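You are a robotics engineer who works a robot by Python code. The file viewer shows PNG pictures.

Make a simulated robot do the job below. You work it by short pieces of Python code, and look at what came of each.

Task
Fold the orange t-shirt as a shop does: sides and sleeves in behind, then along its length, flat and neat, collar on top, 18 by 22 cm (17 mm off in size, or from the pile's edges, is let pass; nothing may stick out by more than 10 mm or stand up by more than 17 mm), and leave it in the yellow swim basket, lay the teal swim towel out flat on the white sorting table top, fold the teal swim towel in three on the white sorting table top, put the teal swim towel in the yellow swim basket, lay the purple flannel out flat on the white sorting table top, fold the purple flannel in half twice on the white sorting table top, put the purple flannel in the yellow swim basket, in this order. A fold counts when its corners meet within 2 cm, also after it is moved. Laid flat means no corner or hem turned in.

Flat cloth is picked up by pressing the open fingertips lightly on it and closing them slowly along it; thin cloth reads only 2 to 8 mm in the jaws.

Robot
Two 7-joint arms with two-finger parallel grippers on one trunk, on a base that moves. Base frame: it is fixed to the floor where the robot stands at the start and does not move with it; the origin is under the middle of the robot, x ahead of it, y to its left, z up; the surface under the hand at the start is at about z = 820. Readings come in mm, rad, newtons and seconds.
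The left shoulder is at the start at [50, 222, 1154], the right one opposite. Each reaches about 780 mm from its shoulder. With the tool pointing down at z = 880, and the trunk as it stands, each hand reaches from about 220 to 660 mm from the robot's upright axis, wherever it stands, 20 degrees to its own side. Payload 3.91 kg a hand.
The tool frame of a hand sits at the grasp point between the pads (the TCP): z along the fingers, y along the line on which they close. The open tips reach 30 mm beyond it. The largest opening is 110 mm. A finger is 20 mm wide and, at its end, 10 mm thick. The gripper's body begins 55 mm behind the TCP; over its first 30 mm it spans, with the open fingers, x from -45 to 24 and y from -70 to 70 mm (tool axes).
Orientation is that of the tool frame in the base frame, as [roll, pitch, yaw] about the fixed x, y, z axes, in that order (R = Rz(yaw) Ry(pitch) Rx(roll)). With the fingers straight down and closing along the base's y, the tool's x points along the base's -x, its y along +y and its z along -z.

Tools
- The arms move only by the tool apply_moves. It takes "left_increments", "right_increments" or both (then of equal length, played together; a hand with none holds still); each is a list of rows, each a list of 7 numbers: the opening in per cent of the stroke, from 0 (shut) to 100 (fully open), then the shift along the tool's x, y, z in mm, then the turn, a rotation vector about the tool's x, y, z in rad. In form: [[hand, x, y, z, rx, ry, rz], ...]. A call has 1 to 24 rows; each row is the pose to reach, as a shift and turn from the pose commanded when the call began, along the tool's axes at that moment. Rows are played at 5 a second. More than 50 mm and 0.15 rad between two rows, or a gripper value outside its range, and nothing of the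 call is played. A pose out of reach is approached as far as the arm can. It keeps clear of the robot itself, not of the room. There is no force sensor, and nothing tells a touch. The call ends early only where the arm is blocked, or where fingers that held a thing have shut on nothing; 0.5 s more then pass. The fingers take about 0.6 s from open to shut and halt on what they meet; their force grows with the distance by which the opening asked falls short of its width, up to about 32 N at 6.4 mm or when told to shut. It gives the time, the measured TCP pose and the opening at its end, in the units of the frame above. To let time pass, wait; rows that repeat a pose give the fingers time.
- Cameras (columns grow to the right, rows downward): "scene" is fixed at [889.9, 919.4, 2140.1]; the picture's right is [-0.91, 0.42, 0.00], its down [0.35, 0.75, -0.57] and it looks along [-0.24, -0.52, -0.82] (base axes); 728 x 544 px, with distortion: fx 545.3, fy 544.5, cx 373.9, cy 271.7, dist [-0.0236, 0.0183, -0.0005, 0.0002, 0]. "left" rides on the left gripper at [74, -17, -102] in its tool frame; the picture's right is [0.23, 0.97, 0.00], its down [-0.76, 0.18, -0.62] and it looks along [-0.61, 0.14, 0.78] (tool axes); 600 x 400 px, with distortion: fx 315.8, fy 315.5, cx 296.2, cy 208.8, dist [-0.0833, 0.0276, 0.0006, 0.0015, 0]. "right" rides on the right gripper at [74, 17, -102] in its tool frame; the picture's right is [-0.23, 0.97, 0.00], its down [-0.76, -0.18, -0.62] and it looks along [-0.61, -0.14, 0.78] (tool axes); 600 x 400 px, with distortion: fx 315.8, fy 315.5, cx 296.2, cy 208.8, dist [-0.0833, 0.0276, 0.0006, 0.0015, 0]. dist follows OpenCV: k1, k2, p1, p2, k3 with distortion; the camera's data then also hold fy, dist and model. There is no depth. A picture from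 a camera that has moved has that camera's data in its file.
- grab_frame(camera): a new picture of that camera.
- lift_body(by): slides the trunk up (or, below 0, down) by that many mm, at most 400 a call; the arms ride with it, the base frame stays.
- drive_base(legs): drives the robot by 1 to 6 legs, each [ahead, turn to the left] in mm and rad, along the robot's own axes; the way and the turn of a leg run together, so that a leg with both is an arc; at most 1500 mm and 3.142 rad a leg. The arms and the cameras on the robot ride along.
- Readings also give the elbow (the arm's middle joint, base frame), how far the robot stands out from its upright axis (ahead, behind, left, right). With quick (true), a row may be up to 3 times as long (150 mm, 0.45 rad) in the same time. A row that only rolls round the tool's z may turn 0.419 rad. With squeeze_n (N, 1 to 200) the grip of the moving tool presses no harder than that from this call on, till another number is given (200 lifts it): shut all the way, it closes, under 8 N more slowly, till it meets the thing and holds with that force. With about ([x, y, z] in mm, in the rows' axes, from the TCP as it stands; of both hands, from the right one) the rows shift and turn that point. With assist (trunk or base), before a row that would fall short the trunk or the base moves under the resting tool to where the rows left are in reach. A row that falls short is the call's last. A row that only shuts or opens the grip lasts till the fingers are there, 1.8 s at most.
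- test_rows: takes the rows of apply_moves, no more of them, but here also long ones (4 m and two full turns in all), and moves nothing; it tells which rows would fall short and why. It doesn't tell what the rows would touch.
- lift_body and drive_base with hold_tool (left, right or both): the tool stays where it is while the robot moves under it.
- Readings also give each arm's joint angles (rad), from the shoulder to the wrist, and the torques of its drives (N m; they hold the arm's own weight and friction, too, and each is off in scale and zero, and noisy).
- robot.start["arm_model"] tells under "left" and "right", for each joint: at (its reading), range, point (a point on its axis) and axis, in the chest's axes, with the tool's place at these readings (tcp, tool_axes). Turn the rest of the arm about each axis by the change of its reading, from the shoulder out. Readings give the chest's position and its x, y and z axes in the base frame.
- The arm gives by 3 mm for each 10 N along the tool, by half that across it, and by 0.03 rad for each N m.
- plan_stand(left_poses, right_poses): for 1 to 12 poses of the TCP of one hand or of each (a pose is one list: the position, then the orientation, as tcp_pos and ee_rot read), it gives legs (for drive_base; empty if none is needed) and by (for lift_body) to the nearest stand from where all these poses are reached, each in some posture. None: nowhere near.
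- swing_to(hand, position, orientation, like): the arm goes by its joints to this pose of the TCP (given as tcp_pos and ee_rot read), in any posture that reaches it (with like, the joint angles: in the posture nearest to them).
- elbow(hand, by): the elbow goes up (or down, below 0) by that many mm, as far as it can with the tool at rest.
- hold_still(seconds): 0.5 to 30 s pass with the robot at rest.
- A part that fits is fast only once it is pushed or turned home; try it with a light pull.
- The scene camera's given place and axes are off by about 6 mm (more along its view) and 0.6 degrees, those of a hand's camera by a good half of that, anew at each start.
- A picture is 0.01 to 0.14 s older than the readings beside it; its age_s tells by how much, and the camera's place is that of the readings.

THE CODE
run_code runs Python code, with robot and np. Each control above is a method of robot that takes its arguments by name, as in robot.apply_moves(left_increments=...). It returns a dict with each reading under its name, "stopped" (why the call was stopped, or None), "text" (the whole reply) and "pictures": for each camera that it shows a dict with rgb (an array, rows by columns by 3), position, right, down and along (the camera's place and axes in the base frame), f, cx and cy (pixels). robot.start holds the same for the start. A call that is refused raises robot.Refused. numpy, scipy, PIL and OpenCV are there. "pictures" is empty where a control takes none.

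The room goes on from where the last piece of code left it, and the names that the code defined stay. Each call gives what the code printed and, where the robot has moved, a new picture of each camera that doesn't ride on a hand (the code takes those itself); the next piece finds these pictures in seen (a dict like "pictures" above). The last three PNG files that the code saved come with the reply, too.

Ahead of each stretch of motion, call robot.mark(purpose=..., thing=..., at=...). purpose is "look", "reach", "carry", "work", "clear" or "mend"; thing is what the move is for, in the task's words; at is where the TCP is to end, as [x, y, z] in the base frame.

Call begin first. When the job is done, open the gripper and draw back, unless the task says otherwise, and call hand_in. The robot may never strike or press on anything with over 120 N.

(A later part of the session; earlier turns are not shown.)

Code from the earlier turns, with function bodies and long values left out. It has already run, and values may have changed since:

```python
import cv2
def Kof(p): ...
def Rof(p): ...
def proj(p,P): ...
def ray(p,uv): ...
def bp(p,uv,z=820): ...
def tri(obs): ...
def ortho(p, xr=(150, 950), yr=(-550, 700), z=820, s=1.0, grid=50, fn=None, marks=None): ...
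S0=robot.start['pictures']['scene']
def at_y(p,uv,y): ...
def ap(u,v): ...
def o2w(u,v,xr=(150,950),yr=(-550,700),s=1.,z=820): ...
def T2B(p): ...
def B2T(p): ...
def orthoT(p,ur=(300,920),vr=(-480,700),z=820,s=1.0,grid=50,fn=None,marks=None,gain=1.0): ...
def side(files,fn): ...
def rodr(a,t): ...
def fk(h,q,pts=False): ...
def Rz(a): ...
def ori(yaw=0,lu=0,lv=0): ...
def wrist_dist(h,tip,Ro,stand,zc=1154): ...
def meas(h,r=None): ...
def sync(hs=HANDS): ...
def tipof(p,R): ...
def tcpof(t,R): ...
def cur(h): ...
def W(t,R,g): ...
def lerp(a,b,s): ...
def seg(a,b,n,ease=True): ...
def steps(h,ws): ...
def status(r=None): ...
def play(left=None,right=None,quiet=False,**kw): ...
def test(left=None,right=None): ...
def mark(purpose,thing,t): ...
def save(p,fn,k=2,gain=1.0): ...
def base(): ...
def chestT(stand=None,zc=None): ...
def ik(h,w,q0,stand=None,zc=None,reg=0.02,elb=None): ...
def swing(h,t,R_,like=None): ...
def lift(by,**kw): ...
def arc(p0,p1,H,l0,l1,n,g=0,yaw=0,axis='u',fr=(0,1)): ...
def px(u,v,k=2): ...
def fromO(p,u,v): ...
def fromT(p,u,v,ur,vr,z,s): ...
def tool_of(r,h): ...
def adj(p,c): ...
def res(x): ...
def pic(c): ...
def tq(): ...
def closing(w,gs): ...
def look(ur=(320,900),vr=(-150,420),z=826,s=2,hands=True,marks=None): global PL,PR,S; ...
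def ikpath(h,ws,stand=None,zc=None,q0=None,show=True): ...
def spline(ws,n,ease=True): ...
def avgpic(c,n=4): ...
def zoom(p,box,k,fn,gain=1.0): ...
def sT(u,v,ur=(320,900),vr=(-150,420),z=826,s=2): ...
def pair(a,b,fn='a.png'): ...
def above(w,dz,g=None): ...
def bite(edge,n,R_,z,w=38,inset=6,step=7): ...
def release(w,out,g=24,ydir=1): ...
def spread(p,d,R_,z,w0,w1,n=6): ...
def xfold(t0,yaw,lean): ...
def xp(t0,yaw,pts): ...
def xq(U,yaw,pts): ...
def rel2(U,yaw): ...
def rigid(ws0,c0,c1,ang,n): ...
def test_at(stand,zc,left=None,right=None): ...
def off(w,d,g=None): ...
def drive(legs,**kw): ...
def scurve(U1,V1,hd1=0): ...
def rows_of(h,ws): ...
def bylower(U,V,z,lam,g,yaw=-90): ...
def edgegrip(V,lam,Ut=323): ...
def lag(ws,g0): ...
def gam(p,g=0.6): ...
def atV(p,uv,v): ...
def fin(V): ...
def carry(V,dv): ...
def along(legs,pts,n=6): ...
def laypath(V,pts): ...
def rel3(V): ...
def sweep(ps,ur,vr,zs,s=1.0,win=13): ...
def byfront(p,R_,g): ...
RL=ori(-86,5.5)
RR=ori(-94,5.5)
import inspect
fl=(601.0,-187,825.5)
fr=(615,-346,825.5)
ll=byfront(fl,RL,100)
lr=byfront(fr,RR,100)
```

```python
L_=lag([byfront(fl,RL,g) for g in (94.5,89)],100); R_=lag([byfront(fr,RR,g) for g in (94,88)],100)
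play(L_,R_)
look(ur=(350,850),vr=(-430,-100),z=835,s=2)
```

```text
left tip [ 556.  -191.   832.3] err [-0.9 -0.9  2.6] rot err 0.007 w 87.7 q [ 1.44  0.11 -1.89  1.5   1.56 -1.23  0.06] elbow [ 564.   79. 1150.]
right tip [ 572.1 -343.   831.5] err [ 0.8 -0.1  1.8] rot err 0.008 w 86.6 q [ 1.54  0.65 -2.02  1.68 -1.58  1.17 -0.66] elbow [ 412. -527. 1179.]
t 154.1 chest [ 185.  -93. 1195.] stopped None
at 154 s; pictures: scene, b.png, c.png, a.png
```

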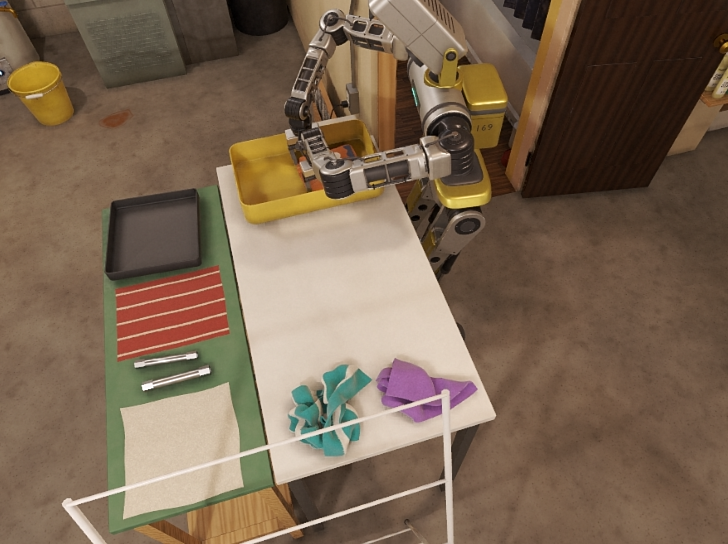

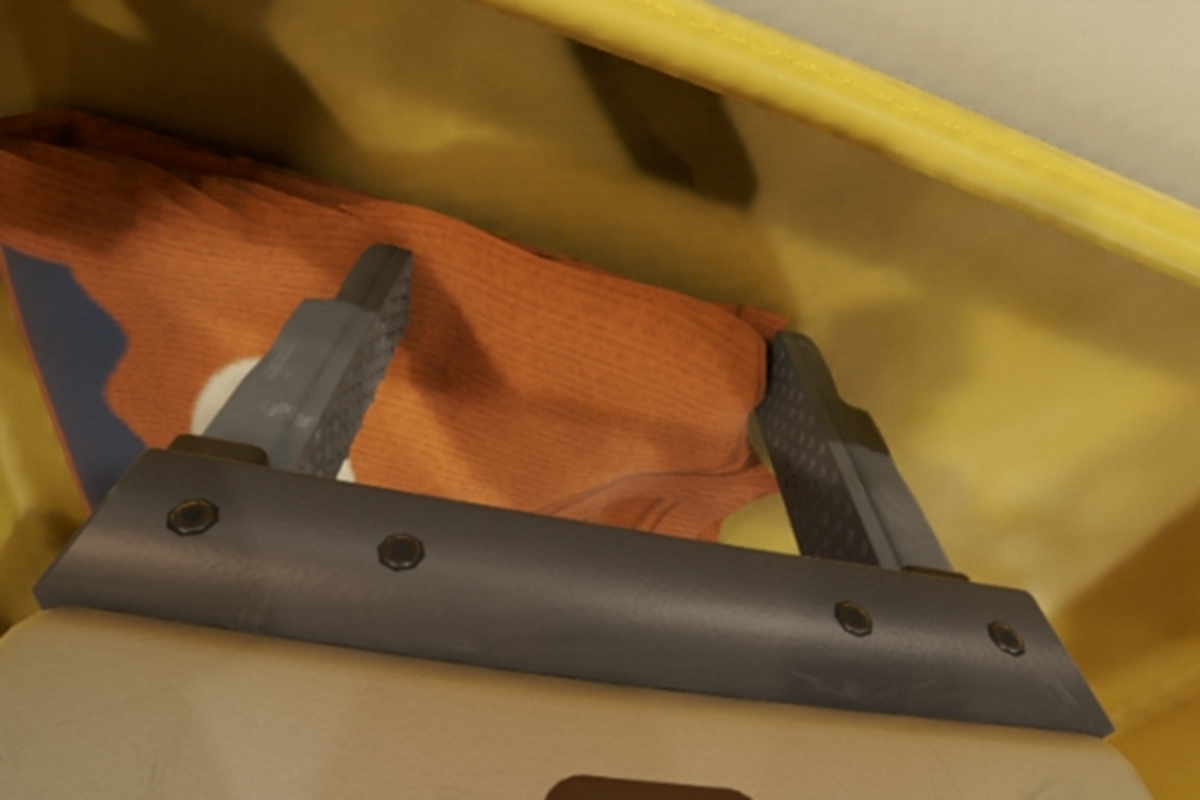

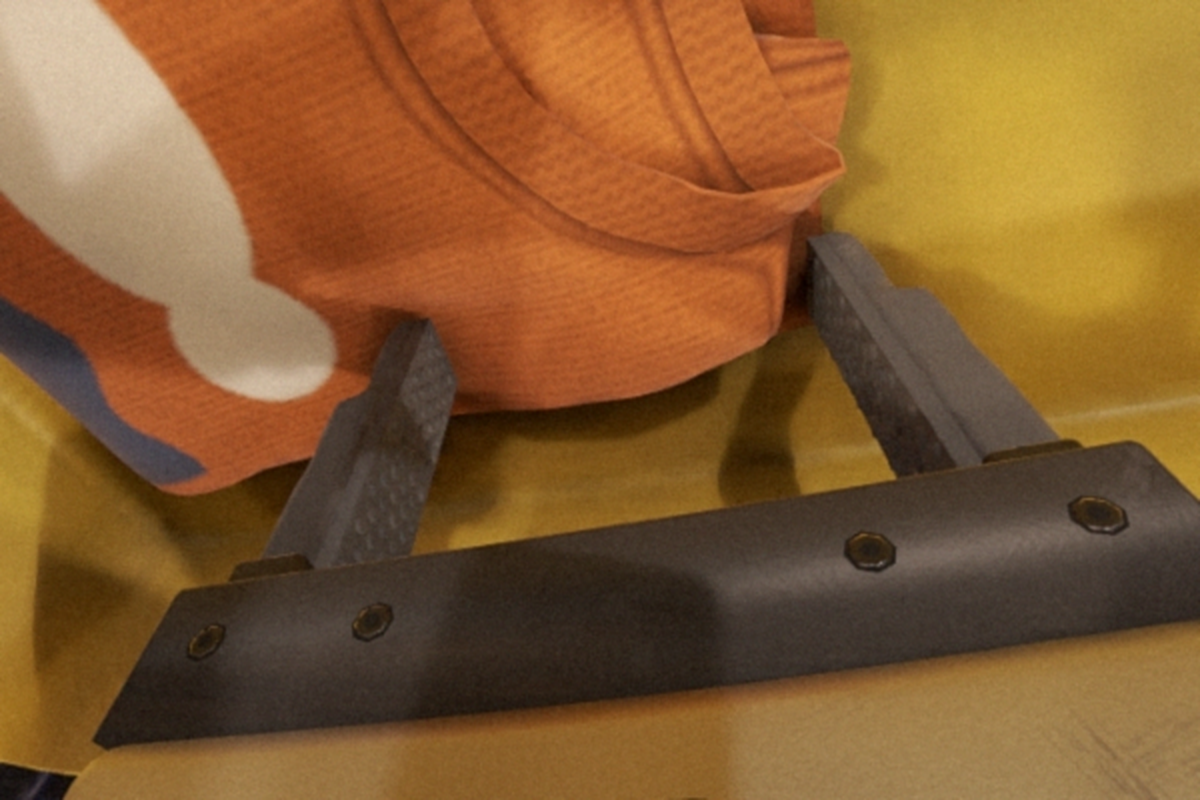

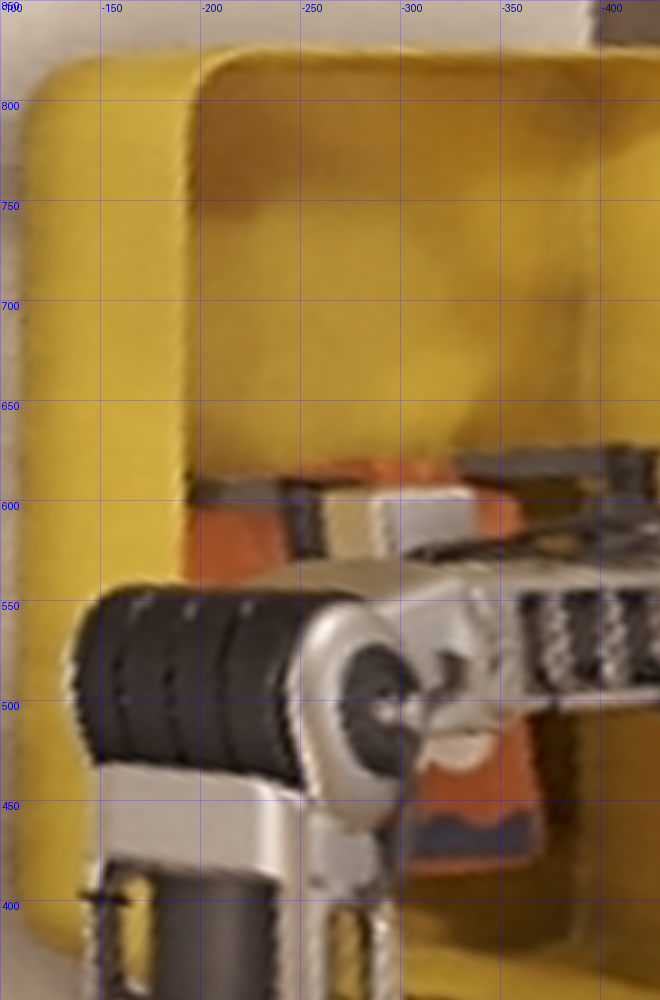

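```python
cl,cr=cur('left'),cur('right')
el=W([530,-190,935],ori(-90,0),100); er=W([545,-345,935],ori(-90,0),100)
mark('clear','orange t-shirt',el[0])
L_=[above(cl,6),off(cl,[0,0,22])]+seg(off(cl,[0,0,22]),el,3); R_=[above(cr,6),off(cr,[0,0,22])]+seg(off(cr,[0,0,22]),er,3)
print(steps('left',L_),steps('right',R_))
r=test(L_,R_)
if 'every row' in r['text']:
    play(L_,R_)
    look(ur=(350,700),vr=(-430,-100),z=838,s=2.5)
```

```text
(np.float64(36.879770579381024), 0.04944977141704687) (np.float64(36.838795418079435), 0.04944977141704698)
every row is in reach
left tip [ 529.1 -190.3  935.7] err [-0.9 -0.3  0.7] rot err 0.004 w 99.5 q [ 1.65  0.14 -1.78  1.77  1.61 -1.36  0.21] elbow [ 569.   90. 1214.]
right tip [ 545.4 -345.2  935.2] err [ 0.4 -0.2  0.2] rot err 0.003 w 100.3 q [ 1.76  0.84 -1.94  2.   -1.55  1.31 -0.61] elbow [ 370. -562. 1228.]
t 155.9 chest [ 185.  -93. 1194.] stopped None
at 156 s; pictures: scene, b.png, c.png, a.png
```

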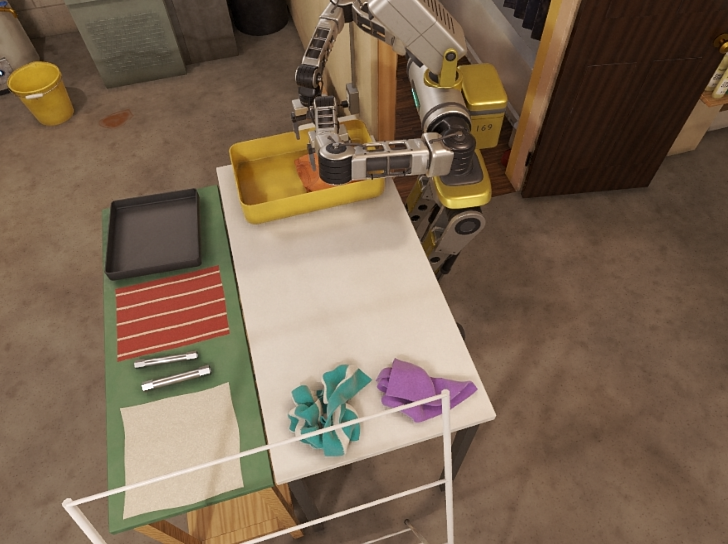

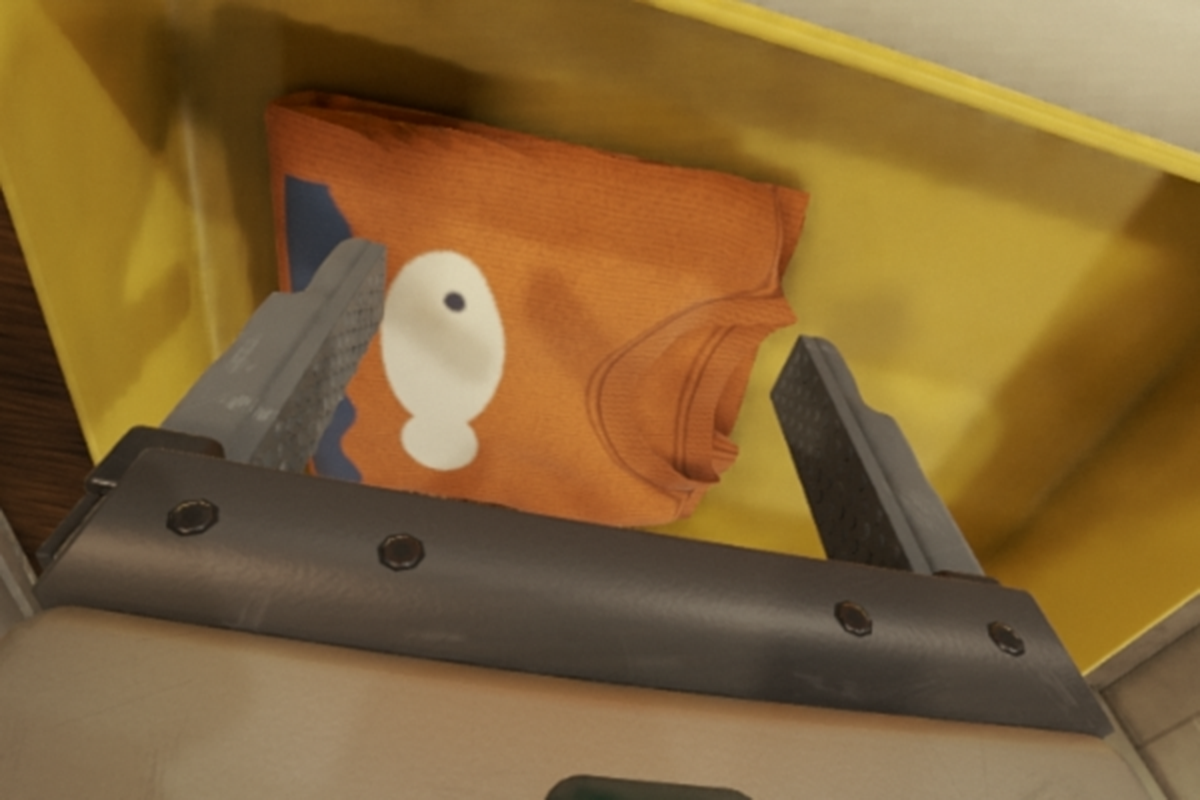

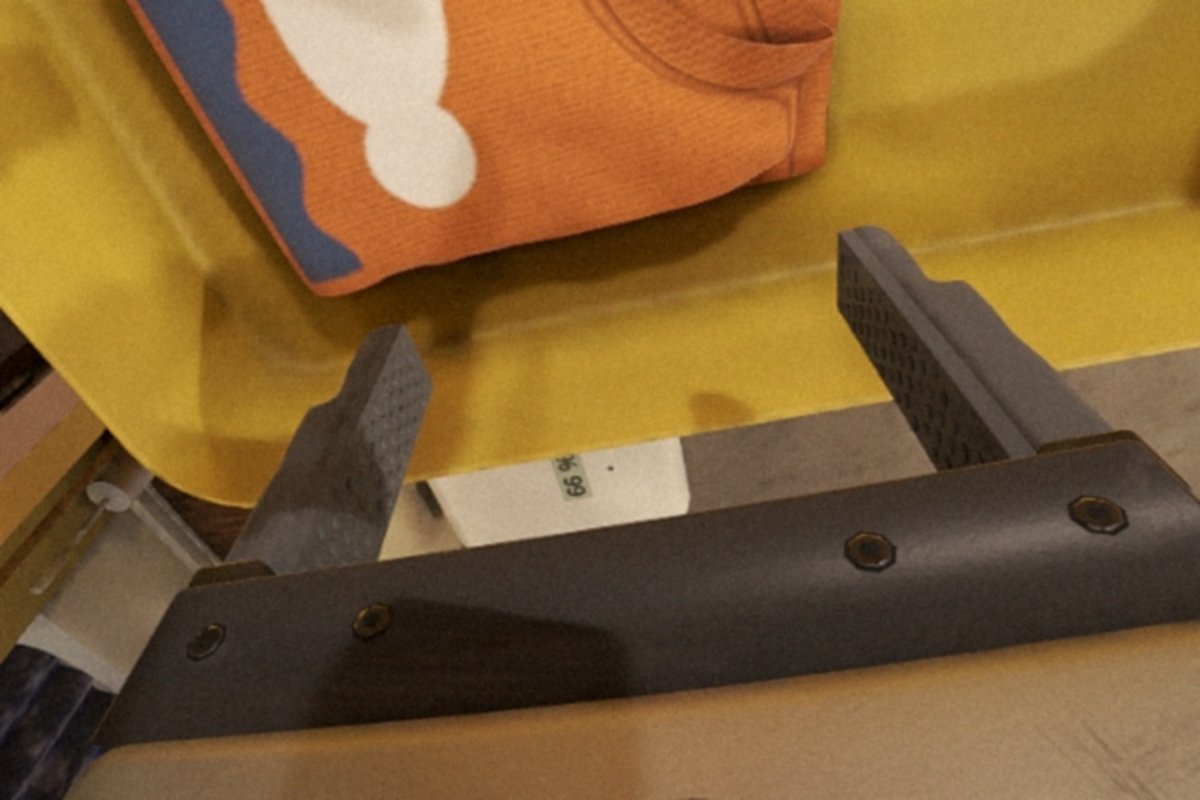

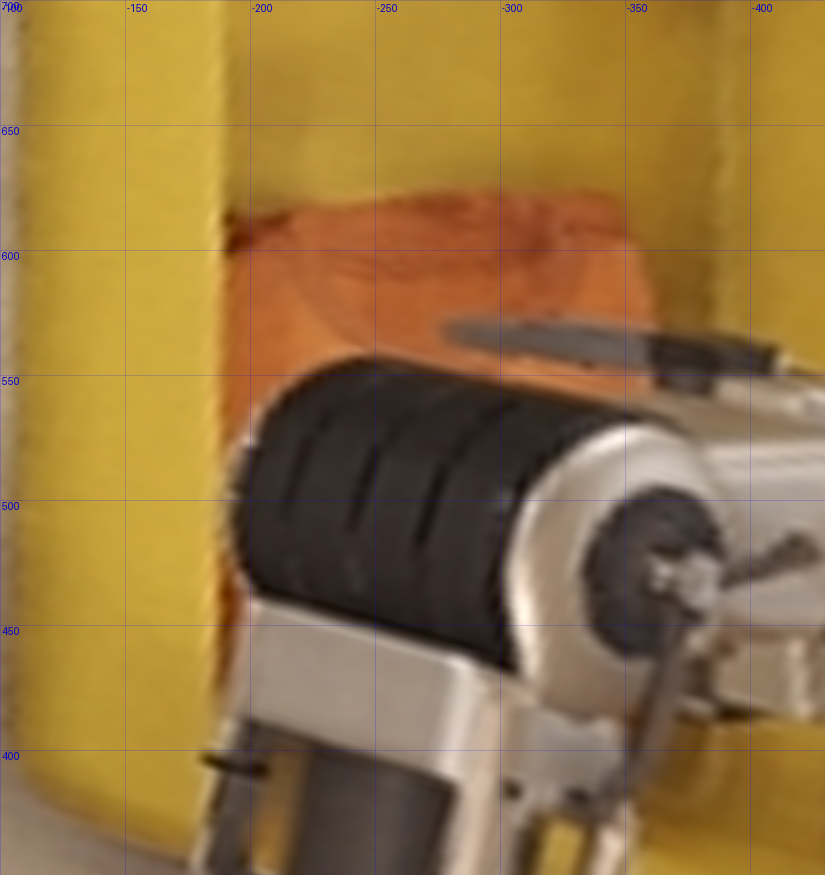

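```python
PLa=avgpic('left'); PRa=avgpic('right')
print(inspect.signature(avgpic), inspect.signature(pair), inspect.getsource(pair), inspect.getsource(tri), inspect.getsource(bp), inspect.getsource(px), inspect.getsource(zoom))
orthoT(PLa,ur=(380,660),vr=(-400,-140),z=828,s=3.5,grid=20,fn='a.png',gain=1.3)
orthoT(PRa,ur=(380,660),vr=(-400,-140),z=828,s=3.5,grid=20,fn='b.png',gain=1.3)
```

```text
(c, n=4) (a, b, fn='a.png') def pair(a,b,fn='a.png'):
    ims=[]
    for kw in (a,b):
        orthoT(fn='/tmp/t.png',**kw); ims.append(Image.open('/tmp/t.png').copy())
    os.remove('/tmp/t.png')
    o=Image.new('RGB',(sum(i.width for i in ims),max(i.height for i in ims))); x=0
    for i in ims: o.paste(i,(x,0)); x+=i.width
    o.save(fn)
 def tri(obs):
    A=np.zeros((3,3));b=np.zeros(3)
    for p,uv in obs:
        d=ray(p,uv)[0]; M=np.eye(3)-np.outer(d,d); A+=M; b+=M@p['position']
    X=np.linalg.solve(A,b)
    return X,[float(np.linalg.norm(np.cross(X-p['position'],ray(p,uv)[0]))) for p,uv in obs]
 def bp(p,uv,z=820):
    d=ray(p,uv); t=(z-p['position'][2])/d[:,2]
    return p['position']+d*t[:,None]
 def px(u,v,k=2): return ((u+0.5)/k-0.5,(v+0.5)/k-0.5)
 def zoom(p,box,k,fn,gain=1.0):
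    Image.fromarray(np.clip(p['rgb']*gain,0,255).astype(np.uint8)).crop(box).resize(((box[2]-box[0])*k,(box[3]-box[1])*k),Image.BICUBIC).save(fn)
at 156 s; pictures: a.png, b.png
```

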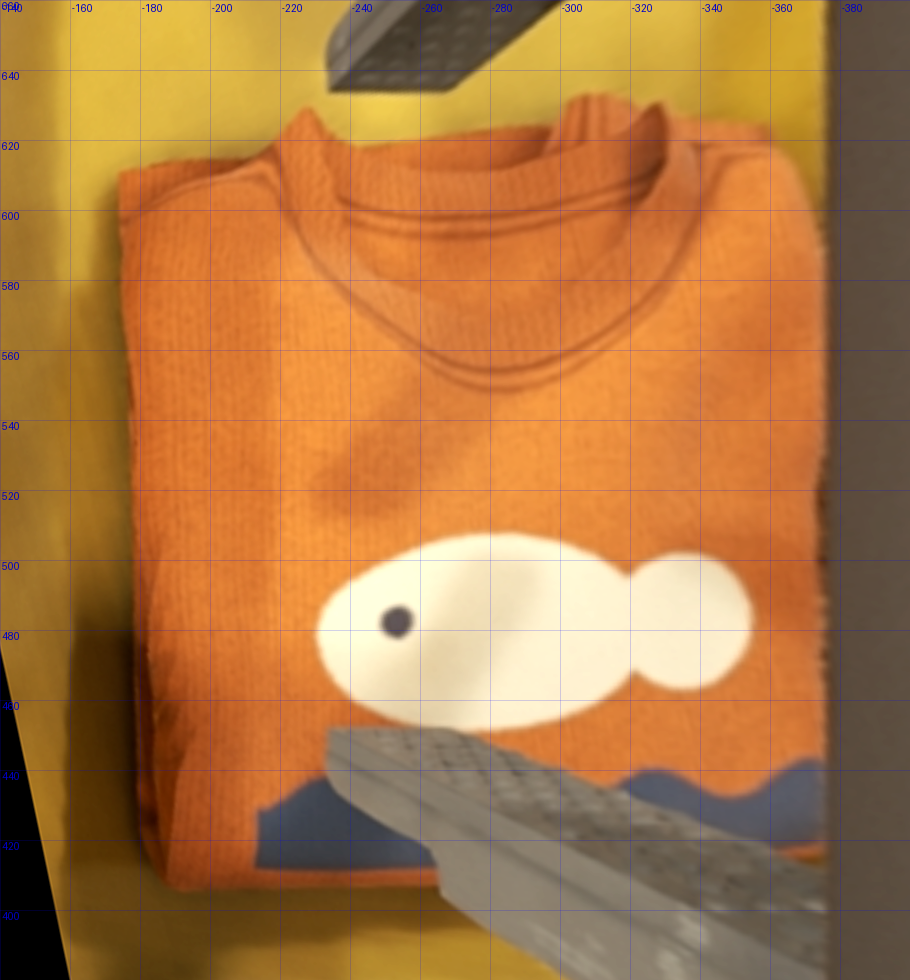

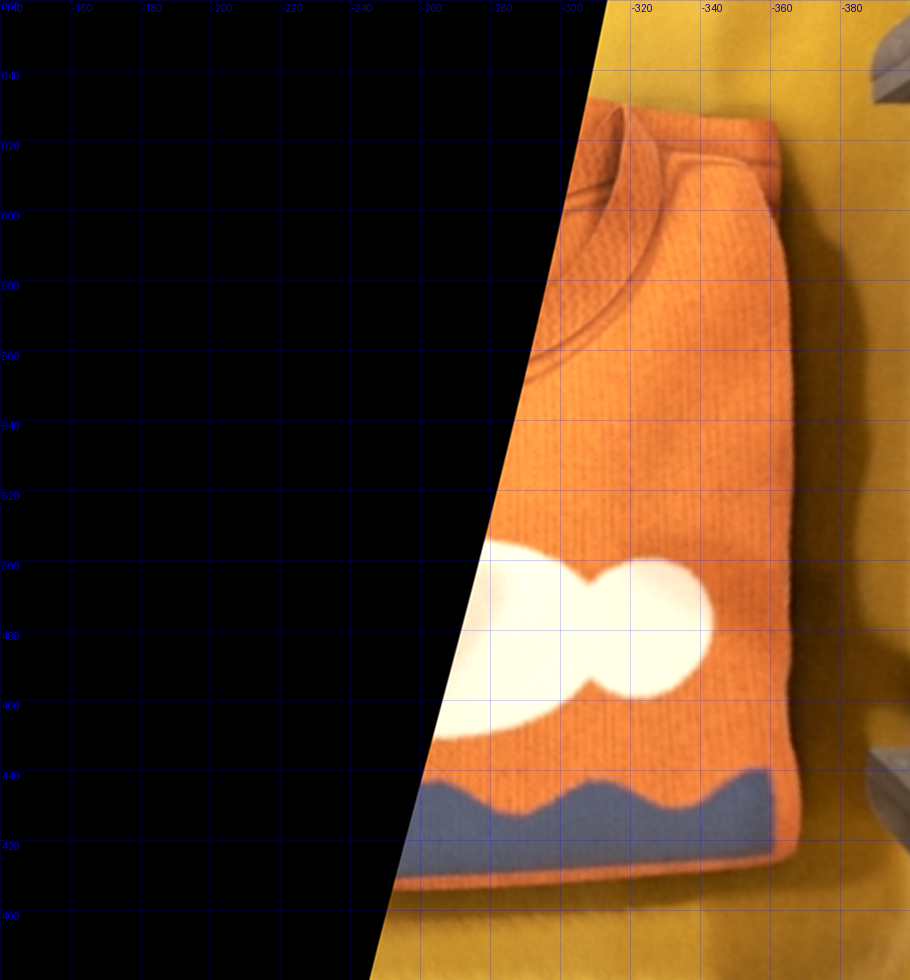

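```python
orthoT(S0,ur=(320,900),vr=(-140,460),z=822,s=2,grid=20,fn='a.png')
```

```text
at 156 s; pictures: a.png
```

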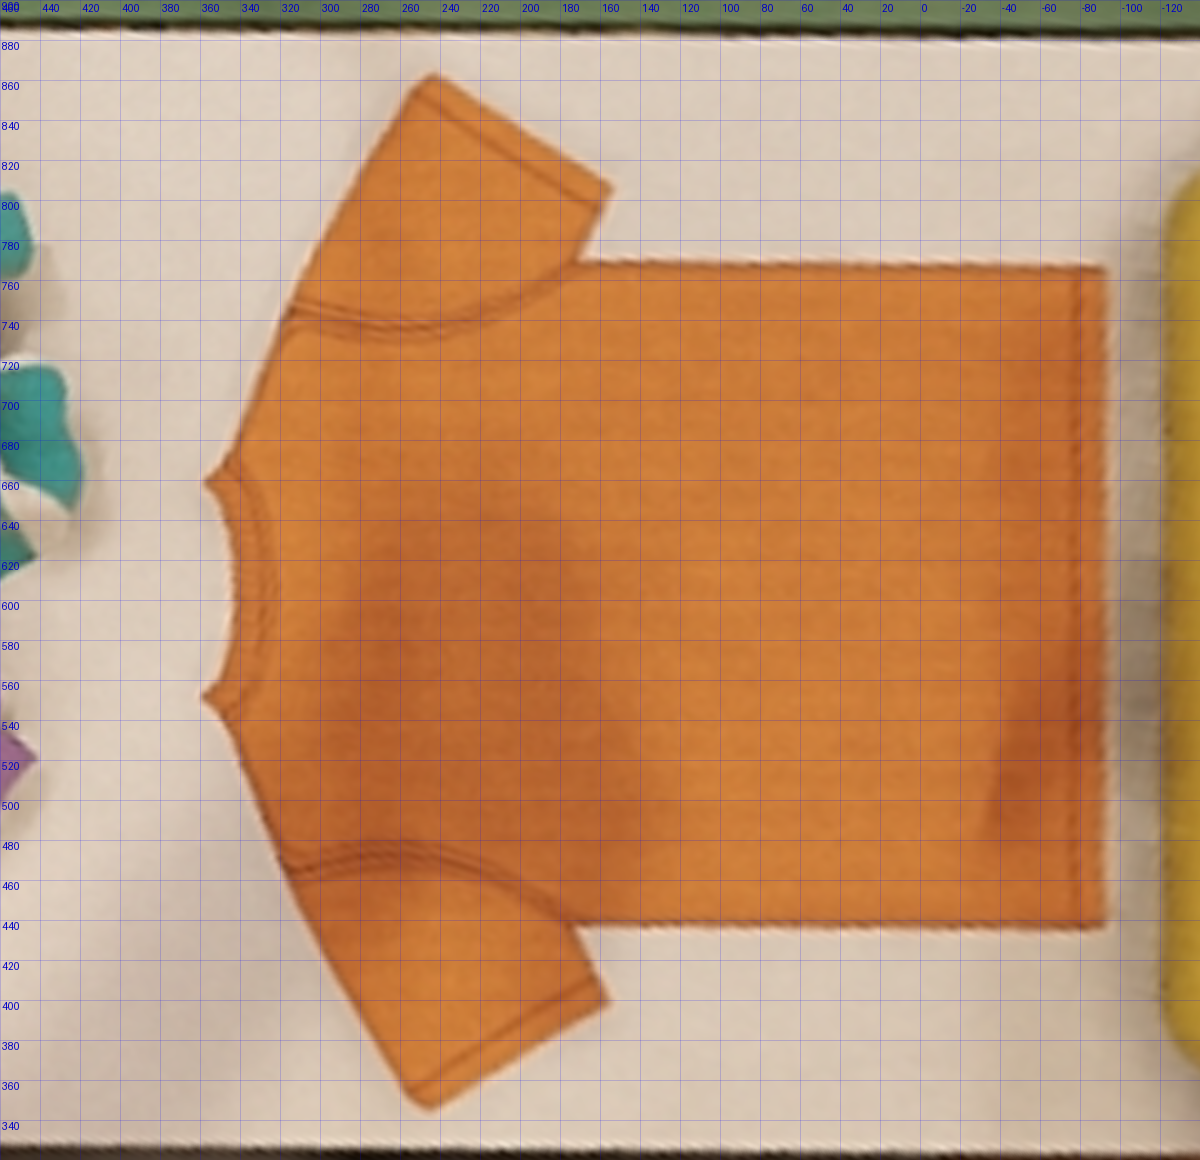

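```python
g=lambda p,gm: {**p,'rgb':(255*(p['rgb']/255.)**gm).astype(np.uint8)}
zoom(g(PLa,0.55),(120,30,420,130),5,'a.png')
zoom(g(PLa,0.7),(320,80,420,270),6,'b.png')
print(B2T(PLa['position']),B2T(PRa['position']))
# plane sweep
ur=(400,640); vr=(-380,-170); zs=np.arange(822,866,1.0)
def gray(p,z):
    im=orthoT(p,ur=ur,vr=vr,z=z,s=2).astype(np.float32).sum(2); return im
Sa=avgpic('scene')
sc=[]
for z in zs:
    A=gray(PLa,z); B=gray(PRa,z)
    A=cv2.GaussianBlur(A,(0,0),1.5); B=cv2.GaussianBlur(B,(0,0),1.5)
    A=A-cv2.GaussianBlur(A,(0,0),10); B=B-cv2.GaussianBlur(B,(0,0),10)
    f=lambda x: cv2.GaussianBlur(x,(0,0),12)
    sc.append(f(A*B)/np.sqrt(f(A*A)*f(B*B)+1e-3))
sc=np.array(sc); zb=zs[sc.argmax(0)]; q=sc.max(0)
np.set_printoptions(linewidth=200)
print('V   ',[int(vr[1]-j/2) for j in range(200,420,24)])
for i in range(10,480,24): print(int(ur[1]-i/2),[int(zb[i,j]) if q[i,j]>0.6 else 0 for j in range(200,420,24)])
```

```text
[ 511.20210536 -113.56085098 1070.04021299] [ 555.75633662 -271.44295484 1065.84456985]
V    [-270, -282, -294, -306, -318, -330, -342, -354, -366, -378]
635 [0, 0, 0, 0, 0, 0, 0, 824, 823, 828]
623 [0, 0, 0, 0, 0, 0, 0, 0, 0, 0]
611 [0, 0, 0, 0, 0, 0, 0, 0, 0, 0]
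599 [0, 865, 864, 0, 846, 846, 845, 845, 846, 865]
587 [0, 0, 0, 0, 844, 844, 844, 844, 844, 846]
575 [0, 0, 0, 0, 844, 843, 844, 843, 843, 852]
563 [0, 0, 0, 0, 844, 842, 843, 843, 843, 842]
551 [0, 0, 0, 0, 841, 0, 843, 842, 842, 842]
539 [0, 0, 0, 0, 0, 0, 842, 842, 842, 842]
527 [0, 0, 0, 0, 0, 841, 841, 840, 840, 840]
515 [0, 0, 840, 841, 841, 840, 841, 839, 839, 838]
503 [0, 0, 840, 842, 842, 840, 842, 840, 840, 854]
491 [0, 0, 841, 843, 843, 842, 843, 842, 842, 852]
479 [0, 0, 848, 846, 844, 846, 845, 843, 842, 842]
467 [0, 855, 849, 846, 844, 848, 846, 843, 843, 843]
455 [0, 834, 851, 847, 844, 848, 845, 843, 842, 842]
443 [0, 828, 822, 849, 848, 848, 0, 0, 840, 840]
431 [0, 0, 0, 0, 0, 0, 0, 0, 839, 839]
419 [0, 0, 0, 0, 0, 0, 0, 0, 0, 861]
407 [0, 0, 0, 0, 0, 0, 0, 0, 0, 858]
at 156 s; pictures: a.png, b.png
```

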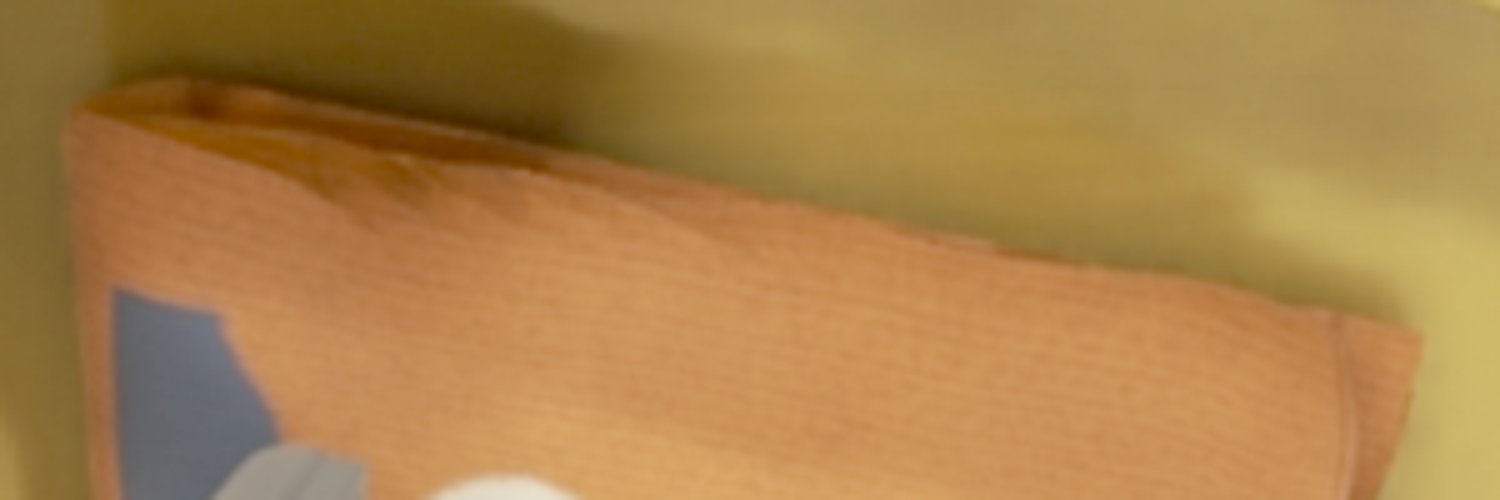

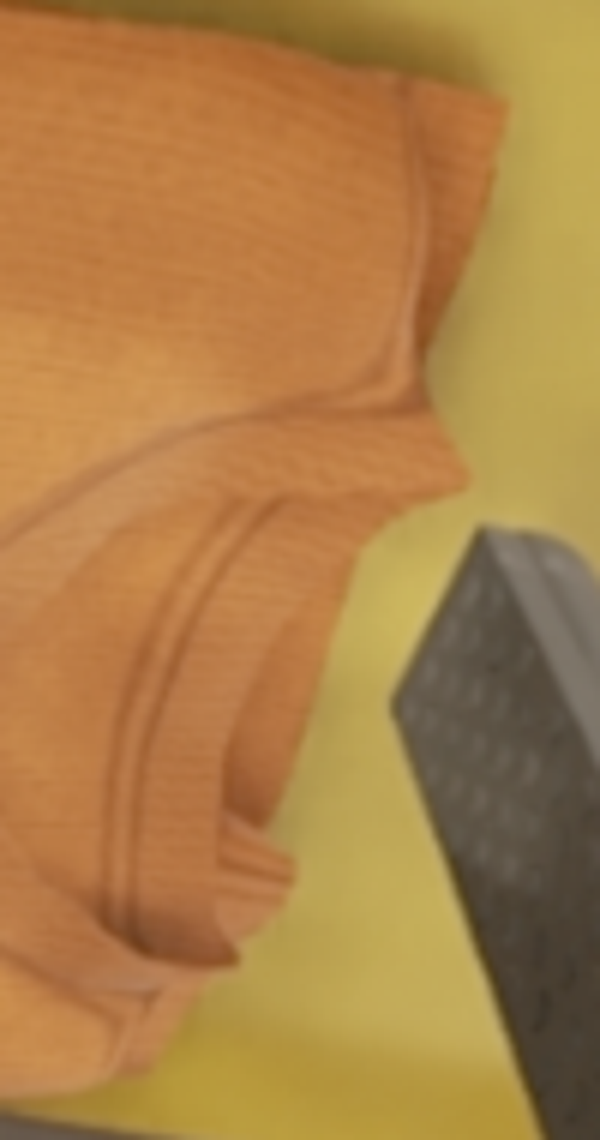

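```python
PL_hi,PR_hi=PLa,PRa
RL=ori(-82); RR=ori(-92)
nL=RL[:,1]*np.sign(RL[0,1]); nR=RR[:,1]*np.sign(RR[0,1])
eL=np.array([602,-190,834.5]); eR=np.array([612,-341,834.5])
ll=W(eL+nL*(5-18),RL,36); lr=W(eR+nR*(5-18),RR,36)
mark('reach','orange t-shirt',ll[0])
L_=seg(cur('left'),above(ll,22),4); R_=seg(cur('right'),above(lr,22),4)
print(steps('left',L_),steps('right',R_))
r=test(L_+[ll],R_+[lr])
if 'every row' in r['text']:
    play(L_,R_)
    PLa=avgpic('left'); PRa=avgpic('right')
    save(g(PLa,0.75),'b.png'); save(g(PRa,0.85),'c.png')
```

```text
(np.float64(29.662466597611438), 0.04213597550971194) (np.float64(28.785986428850297), 0.010533993877428028)
every row is in reach
left tip [ 588.3 -192.1  857. ] err [-0.8 -0.3  0.5] rot err 0.002 w 36.3 q [ 1.51  0.11 -1.88  1.5   1.53 -1.25  0.14] elbow [ 567.   81. 1168.]
right tip [ 599.2 -340.3  856. ] err [ 0.2  0.2 -0.5] rot err 0.006 w 35.9 q [ 1.6   0.66 -2.    1.69 -1.6   1.16 -0.68] elbow [ 411. -528. 1190.]
t 157.2 chest [ 185.  -93. 1192.] stopped None
at 157 s; pictures: scene, b.png, c.png
```

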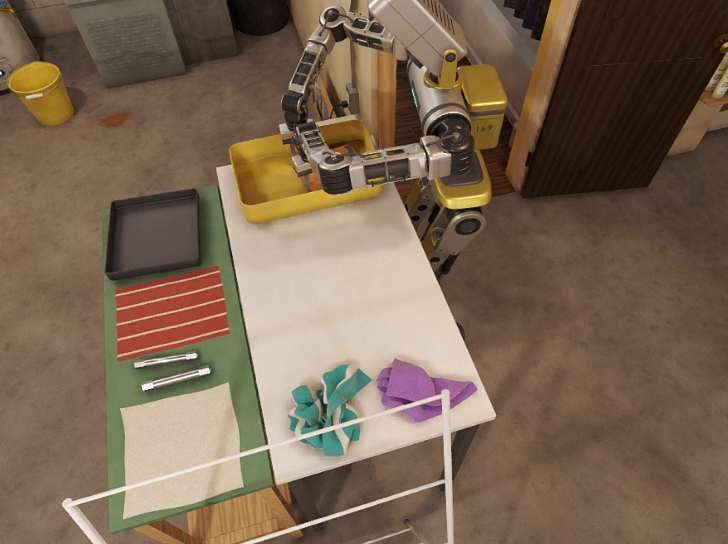

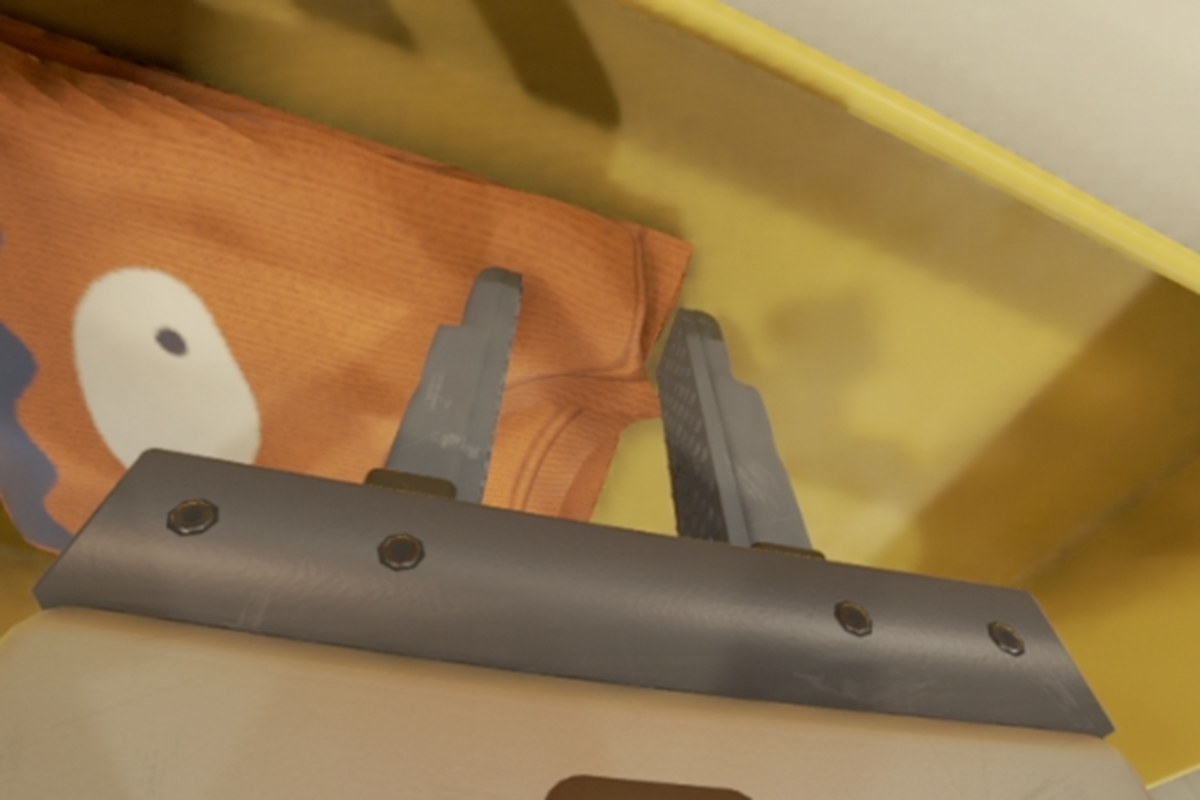

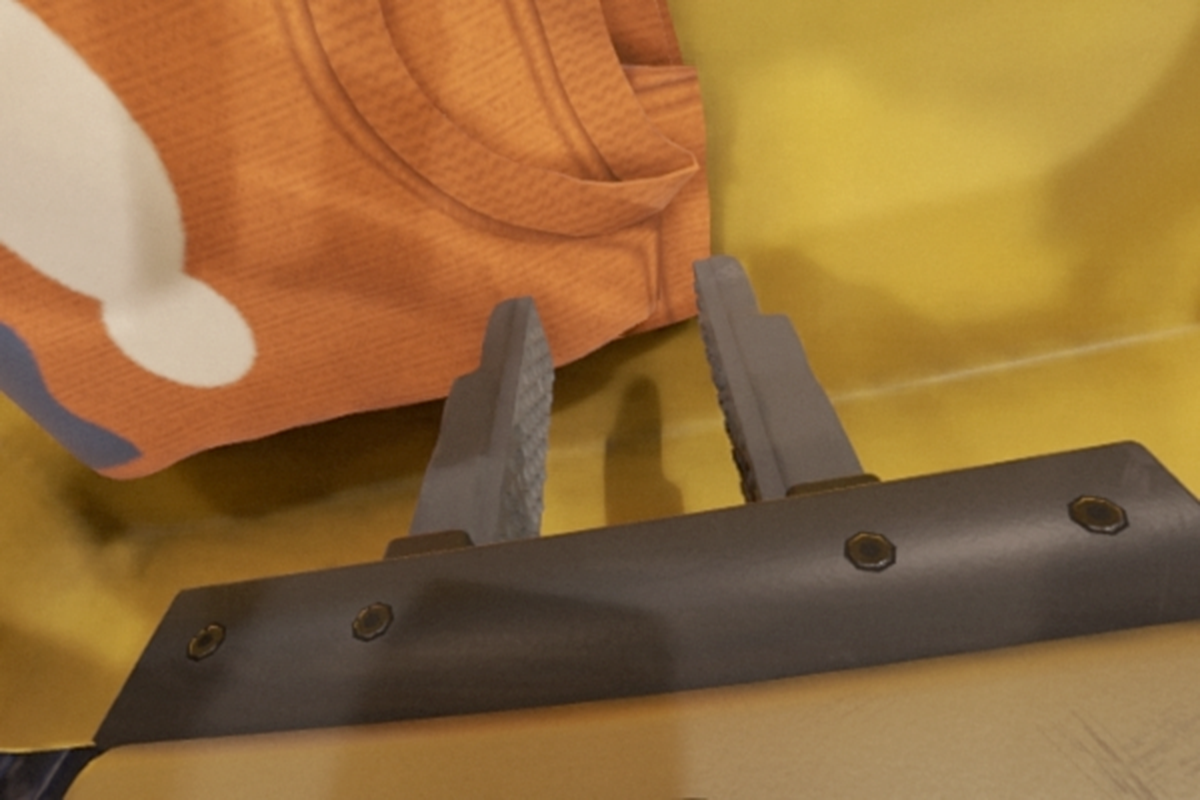

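```python
def T3(*obs):
    X,e=tri([(p,px(*uv)) for p,uv in obs]); return B2T(X).round(1),np.round(e,1)
print('hem corner L',T3((PL_hi,(808,194)),(PLa,(691,245))))
print('shoulder corner L',T3((PL_hi,(777,185)),(PLa,(642,227))))
print('HPS L',T3((PL_hi,(779,293)),(PLa,(648,375))))
print('eye',T3((PL_hi,(454,301)),(PLa,(172,342))))
print('collar tip R',T3((PR_hi,(835,32)),(PRa,(699,165))))
print('HPS R',T3((PR_hi,(797,88)),(PRa,(662,215))))
print('shoulder corner R',T3((PR_hi,(788,156)),(PRa,(650,315))))
print('notch',T3((PR_hi,(441,105)),(PRa,(184,272))))
print('fold corner R',T3((PR_hi,(322,296)),(PRa,(112,479))))
pair(dict(p=g(PL_hi,.7),ur=(550,650),vr=(-250,-160),z=836,s=7,grid=10),dict(p=g(PLa,.7),ur=(550,650),vr=(-250,-160),z=836,s=7,grid=10),'a.png')
pair(dict(p=PR_hi,ur=(550,650),vr=(-380,-290),z=840,s=7,grid=10),dict(p=PRa,ur=(550,650),vr=(-380,-290),z=840,s=7,grid=10),'b.png')
```

```text
hem corner L (array([ 609.7, -173.8,  829.5]), array([0.1, 0.1]))
shoulder corner L (array([ 593.5, -171.2,  838.1]), array([0.2, 0.2]))
HPS L (array([ 615.2, -215.3,  832.1]), array([0.4, 0.4]))
eye (array([ 484.8, -240.9,  849.4]), array([0.1, 0.1]))
collar tip R (array([ 624.4, -313.5,  847.9]), array([0.5, 0.5]))
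HPS R (array([ 615.5, -330.1,  831.7]), array([0.9, 0.9]))
shoulder corner R (array([ 607.1, -346.8,  849.8]), array([0.5, 0.5]))
notch (array([ 499.4, -305.4,  847.2]), array([0.4, 0.4]))
fold corner R (array([ 428.1, -360. ,  845.9]), array([0., 0.]))
at 157 s; pictures: a.png, b.png
```

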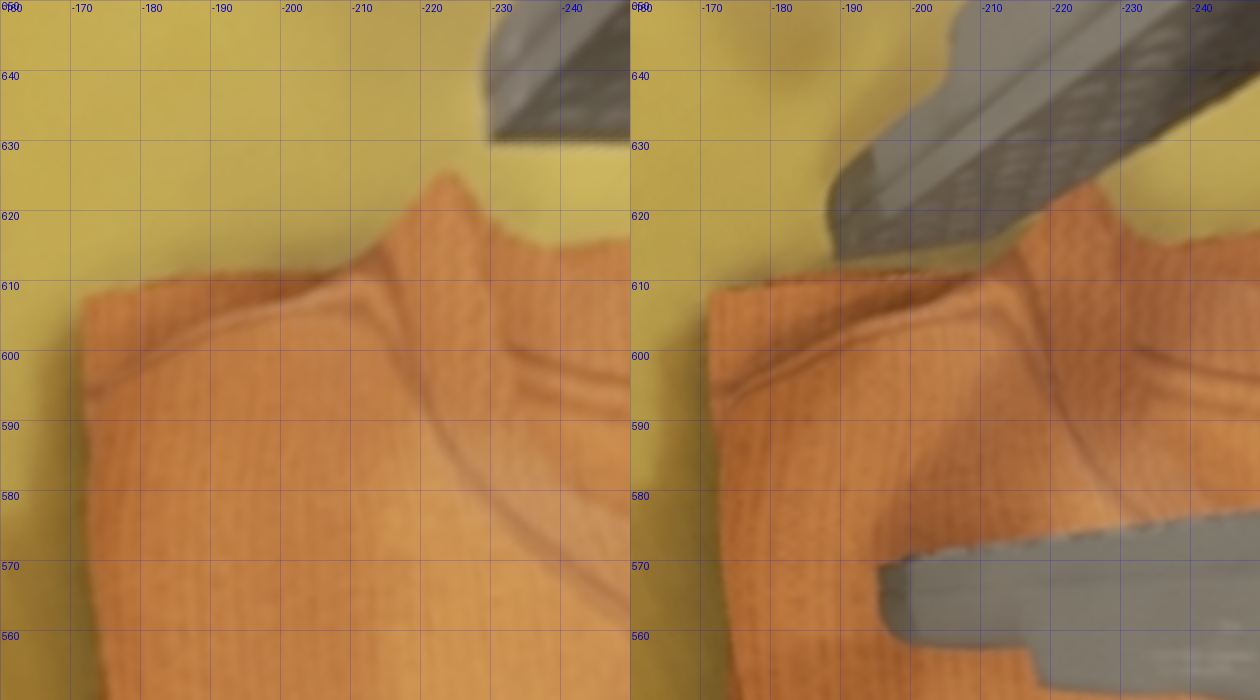

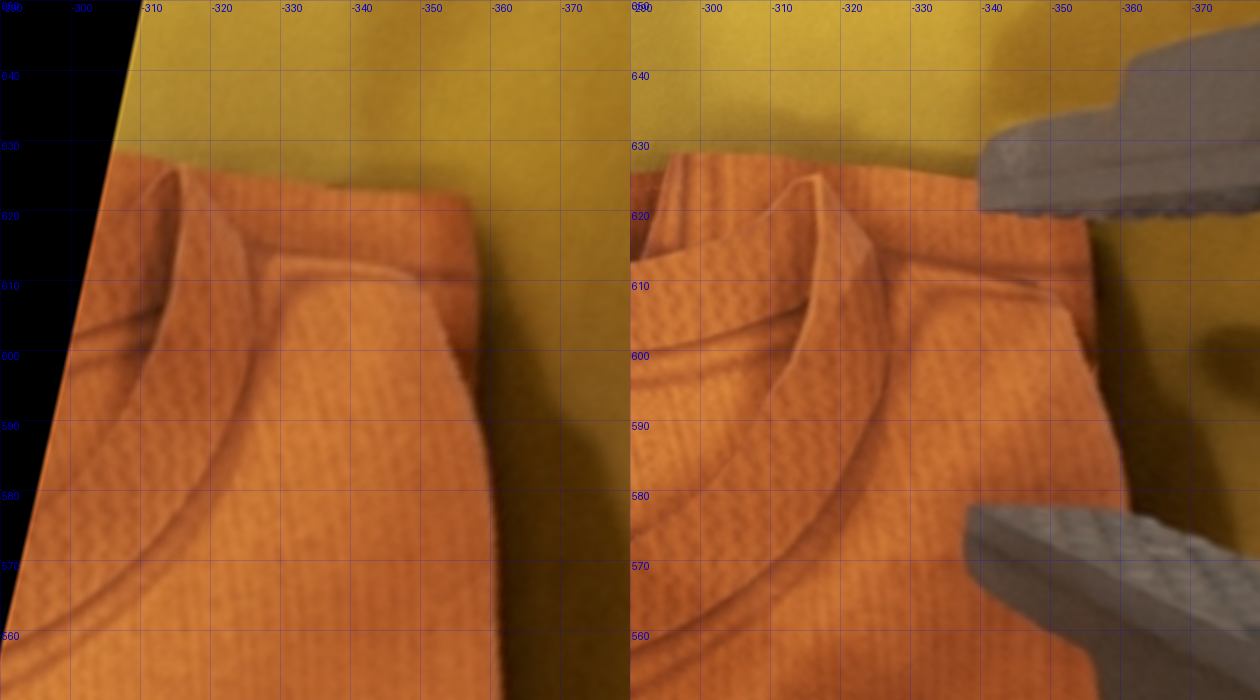

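```python
eL=np.array([603,-188,835.]); eR=np.array([611,-341,837.])
ll=W(eL+nL*(5-18),RL,36); lr=W(eR+nR*(5-18),RR,36)
play(seg(cur('left'),ll,2),seg(cur('right'),lr,2))
PLa=avgpic('left'); PRa=avgpic('right')
zoom(g(PLa,.7),(170,70,430,270),4,'b.png'); zoom(g(PRa,.85),(170,50,430,250),4,'c.png')
```

```text
left tip [ 589.1 -190.1  834.6] err [-1.1 -0.3 -0.4] rot err 0.002 w 36.6 q [ 1.47  0.1  -1.92  1.46  1.5  -1.21  0.13] elbow [ 566.   78. 1158.]
right tip [ 598.6 -340.2  837.5] err [0.6 0.4 0.5] rot err 0.004 w 35.9 q [ 1.56  0.64 -2.01  1.66 -1.63  1.12 -0.67] elbow [ 414. -525. 1182.]
t 158.0 chest [ 185.  -93. 1194.] stopped None
at 159 s; pictures: scene, b.png, c.png
```

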